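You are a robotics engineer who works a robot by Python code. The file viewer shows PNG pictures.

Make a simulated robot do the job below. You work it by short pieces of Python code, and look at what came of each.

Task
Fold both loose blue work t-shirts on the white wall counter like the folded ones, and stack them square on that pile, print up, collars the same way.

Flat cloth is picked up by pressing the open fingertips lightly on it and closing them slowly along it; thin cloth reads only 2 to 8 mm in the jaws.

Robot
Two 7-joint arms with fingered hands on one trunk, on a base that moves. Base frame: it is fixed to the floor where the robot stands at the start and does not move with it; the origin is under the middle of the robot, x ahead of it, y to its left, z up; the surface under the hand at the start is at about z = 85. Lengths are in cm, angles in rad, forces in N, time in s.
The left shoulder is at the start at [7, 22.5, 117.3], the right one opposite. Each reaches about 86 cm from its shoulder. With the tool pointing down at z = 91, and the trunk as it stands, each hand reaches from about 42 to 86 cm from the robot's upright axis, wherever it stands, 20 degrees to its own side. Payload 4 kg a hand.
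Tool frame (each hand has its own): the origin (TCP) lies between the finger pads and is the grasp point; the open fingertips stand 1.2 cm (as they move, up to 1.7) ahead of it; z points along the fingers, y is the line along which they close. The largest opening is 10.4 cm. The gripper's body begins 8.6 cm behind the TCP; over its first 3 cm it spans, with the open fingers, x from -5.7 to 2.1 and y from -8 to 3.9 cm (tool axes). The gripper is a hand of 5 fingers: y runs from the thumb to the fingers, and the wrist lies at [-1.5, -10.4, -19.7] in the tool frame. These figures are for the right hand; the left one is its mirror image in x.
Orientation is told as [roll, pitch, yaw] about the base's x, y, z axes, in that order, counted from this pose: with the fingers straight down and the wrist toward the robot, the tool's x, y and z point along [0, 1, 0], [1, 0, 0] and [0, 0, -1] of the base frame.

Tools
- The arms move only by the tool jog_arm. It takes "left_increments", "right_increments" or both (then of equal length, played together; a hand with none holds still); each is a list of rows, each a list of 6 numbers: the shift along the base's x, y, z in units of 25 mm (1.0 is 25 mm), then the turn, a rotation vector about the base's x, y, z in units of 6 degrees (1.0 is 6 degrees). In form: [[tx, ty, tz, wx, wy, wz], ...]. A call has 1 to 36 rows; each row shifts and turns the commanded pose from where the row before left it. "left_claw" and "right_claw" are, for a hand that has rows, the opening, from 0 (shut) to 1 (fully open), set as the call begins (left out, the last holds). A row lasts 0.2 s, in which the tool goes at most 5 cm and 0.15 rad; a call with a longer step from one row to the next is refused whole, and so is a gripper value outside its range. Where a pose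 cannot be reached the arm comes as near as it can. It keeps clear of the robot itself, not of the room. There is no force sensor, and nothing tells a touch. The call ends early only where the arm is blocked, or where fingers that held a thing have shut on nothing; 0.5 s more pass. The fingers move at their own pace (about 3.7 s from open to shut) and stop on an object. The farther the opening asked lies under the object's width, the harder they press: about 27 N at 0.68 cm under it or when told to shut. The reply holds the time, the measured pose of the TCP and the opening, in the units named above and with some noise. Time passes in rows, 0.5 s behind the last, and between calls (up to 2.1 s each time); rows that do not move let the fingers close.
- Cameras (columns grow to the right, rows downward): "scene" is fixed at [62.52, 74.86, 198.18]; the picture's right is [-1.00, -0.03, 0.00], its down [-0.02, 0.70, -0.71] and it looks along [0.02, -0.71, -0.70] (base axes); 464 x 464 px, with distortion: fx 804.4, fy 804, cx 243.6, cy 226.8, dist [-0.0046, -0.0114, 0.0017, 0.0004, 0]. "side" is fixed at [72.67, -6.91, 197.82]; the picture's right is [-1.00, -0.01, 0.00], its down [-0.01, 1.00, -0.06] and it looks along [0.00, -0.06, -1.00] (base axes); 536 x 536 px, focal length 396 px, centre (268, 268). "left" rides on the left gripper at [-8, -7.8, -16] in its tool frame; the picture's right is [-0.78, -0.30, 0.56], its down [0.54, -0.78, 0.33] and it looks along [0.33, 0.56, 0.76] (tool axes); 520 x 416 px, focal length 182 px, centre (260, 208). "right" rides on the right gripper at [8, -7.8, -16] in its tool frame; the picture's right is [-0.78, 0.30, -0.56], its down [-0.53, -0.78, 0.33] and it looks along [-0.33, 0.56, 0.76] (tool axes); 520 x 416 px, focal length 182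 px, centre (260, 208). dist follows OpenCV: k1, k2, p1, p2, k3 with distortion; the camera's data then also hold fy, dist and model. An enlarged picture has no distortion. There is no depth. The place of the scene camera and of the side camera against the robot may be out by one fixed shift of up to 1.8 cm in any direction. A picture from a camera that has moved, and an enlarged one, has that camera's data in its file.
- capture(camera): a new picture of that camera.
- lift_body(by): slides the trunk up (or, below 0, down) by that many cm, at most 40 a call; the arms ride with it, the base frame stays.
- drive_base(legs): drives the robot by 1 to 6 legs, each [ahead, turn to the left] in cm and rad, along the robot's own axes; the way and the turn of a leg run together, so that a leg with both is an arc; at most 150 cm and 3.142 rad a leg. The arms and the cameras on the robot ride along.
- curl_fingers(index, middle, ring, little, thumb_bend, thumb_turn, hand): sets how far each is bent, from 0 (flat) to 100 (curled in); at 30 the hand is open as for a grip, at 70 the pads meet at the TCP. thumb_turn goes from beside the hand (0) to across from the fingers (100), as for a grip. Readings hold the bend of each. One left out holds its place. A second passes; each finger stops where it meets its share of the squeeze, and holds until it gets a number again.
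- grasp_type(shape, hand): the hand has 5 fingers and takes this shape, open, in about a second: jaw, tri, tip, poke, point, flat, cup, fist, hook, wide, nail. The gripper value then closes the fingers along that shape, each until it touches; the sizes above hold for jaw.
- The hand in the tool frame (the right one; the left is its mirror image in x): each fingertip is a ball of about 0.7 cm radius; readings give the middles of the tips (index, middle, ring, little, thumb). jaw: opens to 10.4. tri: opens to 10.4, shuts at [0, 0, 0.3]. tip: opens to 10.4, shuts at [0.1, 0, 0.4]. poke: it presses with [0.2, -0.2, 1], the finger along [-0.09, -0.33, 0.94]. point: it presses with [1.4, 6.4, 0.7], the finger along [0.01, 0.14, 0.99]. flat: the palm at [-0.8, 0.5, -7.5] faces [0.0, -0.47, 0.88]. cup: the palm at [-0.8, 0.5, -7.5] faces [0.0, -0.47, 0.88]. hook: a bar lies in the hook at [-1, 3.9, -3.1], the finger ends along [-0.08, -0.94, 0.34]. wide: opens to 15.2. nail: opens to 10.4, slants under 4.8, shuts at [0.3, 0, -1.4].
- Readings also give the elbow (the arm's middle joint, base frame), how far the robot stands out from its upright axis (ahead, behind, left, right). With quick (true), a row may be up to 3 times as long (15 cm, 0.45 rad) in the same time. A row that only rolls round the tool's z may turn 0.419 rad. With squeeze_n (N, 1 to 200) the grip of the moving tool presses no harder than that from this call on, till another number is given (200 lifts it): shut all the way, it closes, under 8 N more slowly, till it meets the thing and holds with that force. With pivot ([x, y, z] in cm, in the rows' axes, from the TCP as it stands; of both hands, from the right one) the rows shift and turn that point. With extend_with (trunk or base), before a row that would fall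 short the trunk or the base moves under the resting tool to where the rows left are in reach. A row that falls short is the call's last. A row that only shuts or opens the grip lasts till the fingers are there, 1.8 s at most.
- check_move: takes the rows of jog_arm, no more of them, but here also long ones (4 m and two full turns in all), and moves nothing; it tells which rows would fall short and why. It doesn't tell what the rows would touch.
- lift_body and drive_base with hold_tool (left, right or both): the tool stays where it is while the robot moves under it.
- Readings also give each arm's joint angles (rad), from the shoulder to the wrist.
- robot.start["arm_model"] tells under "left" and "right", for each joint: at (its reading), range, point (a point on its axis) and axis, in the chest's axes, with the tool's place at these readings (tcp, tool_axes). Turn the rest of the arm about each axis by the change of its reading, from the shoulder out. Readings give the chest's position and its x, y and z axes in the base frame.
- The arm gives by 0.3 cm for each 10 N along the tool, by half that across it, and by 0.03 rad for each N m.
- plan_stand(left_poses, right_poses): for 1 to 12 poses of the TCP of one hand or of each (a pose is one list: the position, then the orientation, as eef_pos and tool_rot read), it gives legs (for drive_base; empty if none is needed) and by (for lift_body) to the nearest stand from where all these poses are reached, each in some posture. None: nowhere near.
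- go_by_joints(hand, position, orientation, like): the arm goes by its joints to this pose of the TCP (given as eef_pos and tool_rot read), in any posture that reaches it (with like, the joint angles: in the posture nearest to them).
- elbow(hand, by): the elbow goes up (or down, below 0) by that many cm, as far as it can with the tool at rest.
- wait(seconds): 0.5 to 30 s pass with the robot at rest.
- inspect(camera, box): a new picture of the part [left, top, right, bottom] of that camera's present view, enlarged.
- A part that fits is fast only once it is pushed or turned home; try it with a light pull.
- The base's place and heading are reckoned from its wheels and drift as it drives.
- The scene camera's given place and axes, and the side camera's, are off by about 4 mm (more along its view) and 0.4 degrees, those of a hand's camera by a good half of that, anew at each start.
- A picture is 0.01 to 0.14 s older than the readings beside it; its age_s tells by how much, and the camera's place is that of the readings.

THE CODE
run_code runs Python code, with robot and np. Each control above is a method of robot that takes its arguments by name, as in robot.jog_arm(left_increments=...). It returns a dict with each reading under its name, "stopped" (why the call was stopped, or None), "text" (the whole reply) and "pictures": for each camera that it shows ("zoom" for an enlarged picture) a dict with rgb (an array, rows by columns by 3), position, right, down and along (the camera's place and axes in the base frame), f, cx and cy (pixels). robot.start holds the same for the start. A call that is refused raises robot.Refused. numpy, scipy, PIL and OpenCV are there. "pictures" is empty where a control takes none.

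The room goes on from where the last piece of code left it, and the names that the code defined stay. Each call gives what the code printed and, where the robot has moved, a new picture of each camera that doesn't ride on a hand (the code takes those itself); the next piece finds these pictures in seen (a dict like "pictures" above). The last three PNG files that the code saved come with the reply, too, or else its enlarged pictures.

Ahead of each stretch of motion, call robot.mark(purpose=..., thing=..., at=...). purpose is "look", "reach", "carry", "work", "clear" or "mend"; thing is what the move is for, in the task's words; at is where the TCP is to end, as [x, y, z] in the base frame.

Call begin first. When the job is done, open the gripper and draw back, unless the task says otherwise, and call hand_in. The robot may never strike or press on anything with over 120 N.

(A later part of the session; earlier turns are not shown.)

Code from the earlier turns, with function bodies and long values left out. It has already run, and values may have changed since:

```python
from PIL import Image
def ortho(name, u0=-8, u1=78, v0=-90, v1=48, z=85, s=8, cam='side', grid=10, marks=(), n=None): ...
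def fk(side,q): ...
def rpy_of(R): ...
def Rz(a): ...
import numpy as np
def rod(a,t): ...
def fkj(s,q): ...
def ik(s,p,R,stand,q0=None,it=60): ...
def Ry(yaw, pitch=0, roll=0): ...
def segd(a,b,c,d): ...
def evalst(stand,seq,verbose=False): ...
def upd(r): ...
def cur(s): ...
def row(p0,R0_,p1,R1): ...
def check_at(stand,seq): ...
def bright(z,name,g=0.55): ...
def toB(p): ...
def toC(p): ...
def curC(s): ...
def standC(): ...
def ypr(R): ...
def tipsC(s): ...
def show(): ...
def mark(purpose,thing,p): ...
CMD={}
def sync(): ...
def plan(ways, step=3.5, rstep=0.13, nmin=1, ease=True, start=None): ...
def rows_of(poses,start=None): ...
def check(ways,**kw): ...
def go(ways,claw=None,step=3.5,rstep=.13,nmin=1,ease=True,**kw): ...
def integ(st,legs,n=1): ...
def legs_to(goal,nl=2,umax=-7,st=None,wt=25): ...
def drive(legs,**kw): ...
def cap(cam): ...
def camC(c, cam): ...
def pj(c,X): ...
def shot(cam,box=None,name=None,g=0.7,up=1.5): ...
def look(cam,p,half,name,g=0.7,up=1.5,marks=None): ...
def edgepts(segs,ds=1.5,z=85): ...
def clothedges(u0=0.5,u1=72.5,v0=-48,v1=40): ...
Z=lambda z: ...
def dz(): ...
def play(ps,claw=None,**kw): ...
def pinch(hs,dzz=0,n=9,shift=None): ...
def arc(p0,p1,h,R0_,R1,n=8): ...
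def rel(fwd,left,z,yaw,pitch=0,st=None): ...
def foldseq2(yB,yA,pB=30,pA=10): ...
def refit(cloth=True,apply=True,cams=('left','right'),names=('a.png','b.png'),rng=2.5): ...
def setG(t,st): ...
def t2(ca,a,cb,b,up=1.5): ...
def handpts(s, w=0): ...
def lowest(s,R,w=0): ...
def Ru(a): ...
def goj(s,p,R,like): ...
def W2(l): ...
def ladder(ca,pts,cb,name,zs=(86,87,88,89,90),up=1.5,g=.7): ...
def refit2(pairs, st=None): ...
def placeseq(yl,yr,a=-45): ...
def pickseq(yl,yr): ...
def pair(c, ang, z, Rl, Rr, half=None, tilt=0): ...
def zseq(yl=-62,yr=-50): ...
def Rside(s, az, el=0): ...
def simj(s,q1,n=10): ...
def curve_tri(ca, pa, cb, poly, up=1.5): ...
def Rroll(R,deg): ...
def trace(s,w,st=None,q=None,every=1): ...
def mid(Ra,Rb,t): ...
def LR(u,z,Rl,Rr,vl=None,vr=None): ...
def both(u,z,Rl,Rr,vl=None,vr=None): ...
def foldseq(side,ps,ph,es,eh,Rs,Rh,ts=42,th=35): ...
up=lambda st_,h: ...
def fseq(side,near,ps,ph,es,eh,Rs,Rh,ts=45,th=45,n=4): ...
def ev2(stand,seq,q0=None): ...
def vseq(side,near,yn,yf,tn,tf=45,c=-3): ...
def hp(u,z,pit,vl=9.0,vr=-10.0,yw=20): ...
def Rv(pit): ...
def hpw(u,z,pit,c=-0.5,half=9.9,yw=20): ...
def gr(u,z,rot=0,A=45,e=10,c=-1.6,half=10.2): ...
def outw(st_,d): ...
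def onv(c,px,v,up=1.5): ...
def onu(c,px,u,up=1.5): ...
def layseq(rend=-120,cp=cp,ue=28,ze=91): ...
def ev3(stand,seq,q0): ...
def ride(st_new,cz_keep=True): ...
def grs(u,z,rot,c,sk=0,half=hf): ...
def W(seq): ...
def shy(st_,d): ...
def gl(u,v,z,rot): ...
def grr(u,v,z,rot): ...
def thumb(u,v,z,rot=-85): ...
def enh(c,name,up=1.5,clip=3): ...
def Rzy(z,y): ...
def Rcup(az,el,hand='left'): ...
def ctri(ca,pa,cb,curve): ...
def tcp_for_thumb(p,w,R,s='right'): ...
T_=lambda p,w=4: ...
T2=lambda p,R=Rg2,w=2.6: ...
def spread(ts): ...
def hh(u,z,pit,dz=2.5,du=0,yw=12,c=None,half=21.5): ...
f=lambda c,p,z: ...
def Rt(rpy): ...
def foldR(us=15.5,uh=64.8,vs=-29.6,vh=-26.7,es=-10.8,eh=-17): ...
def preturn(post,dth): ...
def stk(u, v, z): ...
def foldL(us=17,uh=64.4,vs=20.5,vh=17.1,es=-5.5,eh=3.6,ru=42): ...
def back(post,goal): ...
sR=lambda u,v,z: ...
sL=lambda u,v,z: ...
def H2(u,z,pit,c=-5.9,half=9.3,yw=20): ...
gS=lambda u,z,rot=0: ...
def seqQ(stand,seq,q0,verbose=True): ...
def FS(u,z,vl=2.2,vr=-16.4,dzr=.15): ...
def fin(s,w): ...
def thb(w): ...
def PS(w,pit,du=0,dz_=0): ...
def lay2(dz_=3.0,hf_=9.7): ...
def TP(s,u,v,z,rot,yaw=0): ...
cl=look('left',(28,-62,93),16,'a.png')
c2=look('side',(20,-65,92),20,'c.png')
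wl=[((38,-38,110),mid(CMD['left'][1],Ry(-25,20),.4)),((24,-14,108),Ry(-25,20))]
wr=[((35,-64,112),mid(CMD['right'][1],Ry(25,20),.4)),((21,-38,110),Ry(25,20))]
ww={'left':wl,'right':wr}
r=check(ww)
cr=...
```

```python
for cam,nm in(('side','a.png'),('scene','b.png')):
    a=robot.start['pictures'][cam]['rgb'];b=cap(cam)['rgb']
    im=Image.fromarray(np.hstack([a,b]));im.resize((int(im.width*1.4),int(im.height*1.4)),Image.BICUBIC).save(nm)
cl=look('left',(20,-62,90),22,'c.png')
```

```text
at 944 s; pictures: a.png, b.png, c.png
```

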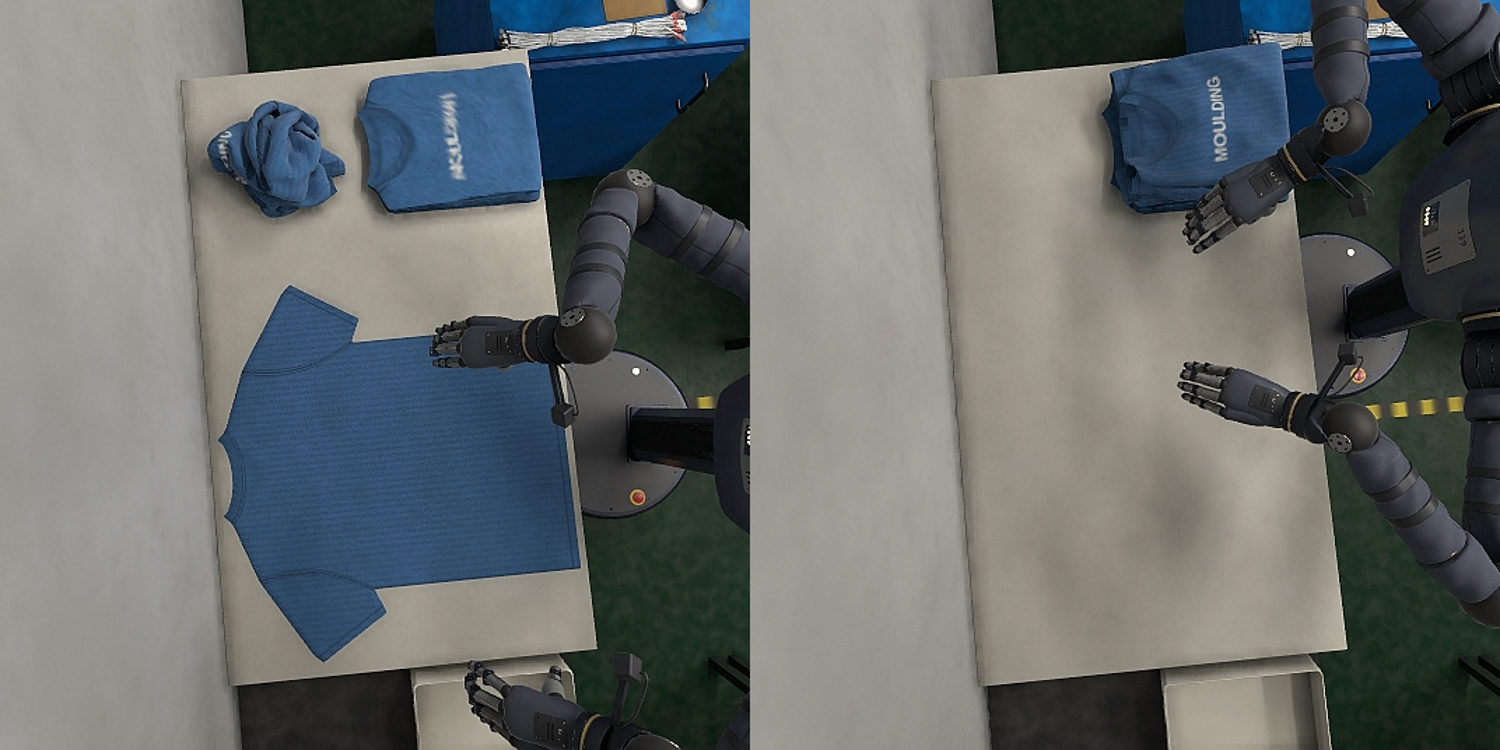

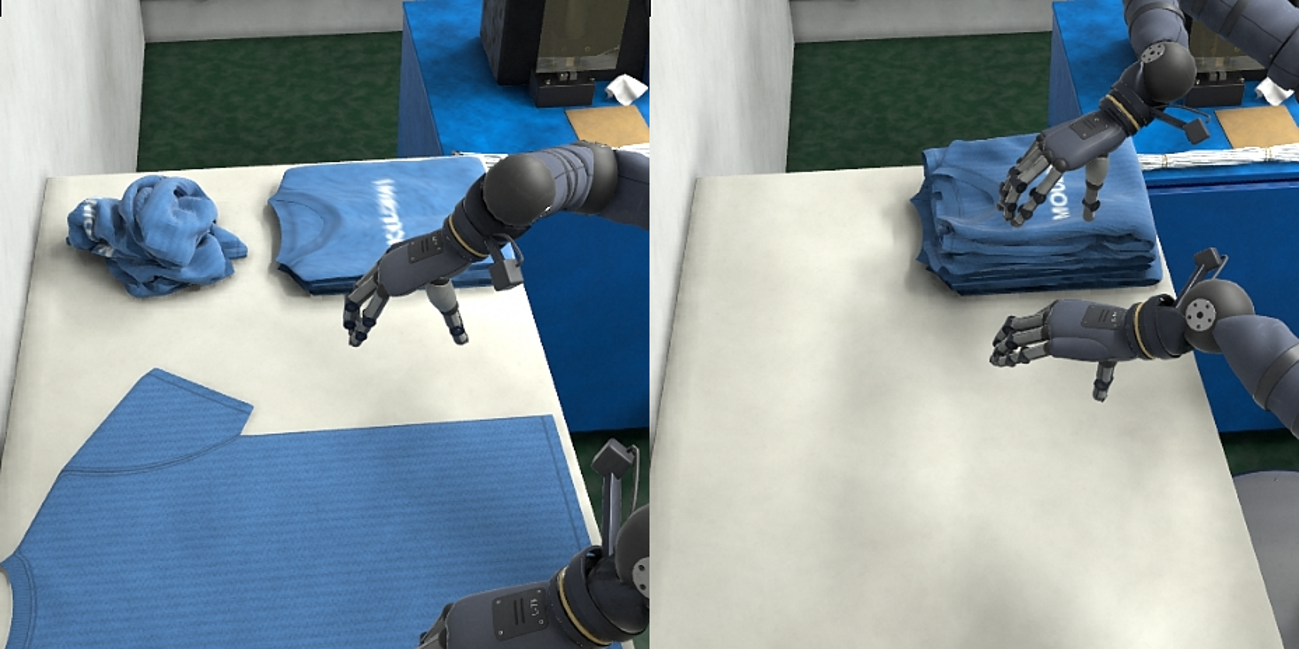

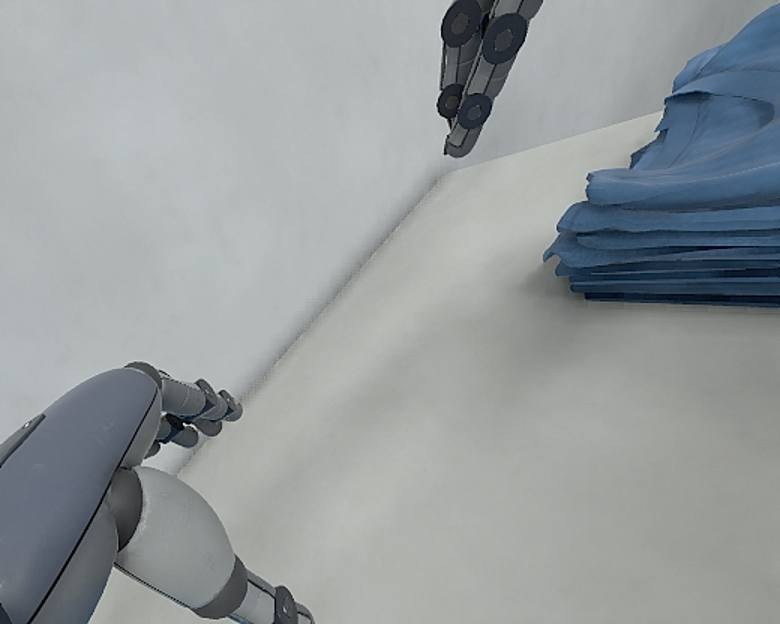

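Request:
hand_in()

```text
Handed in.
```

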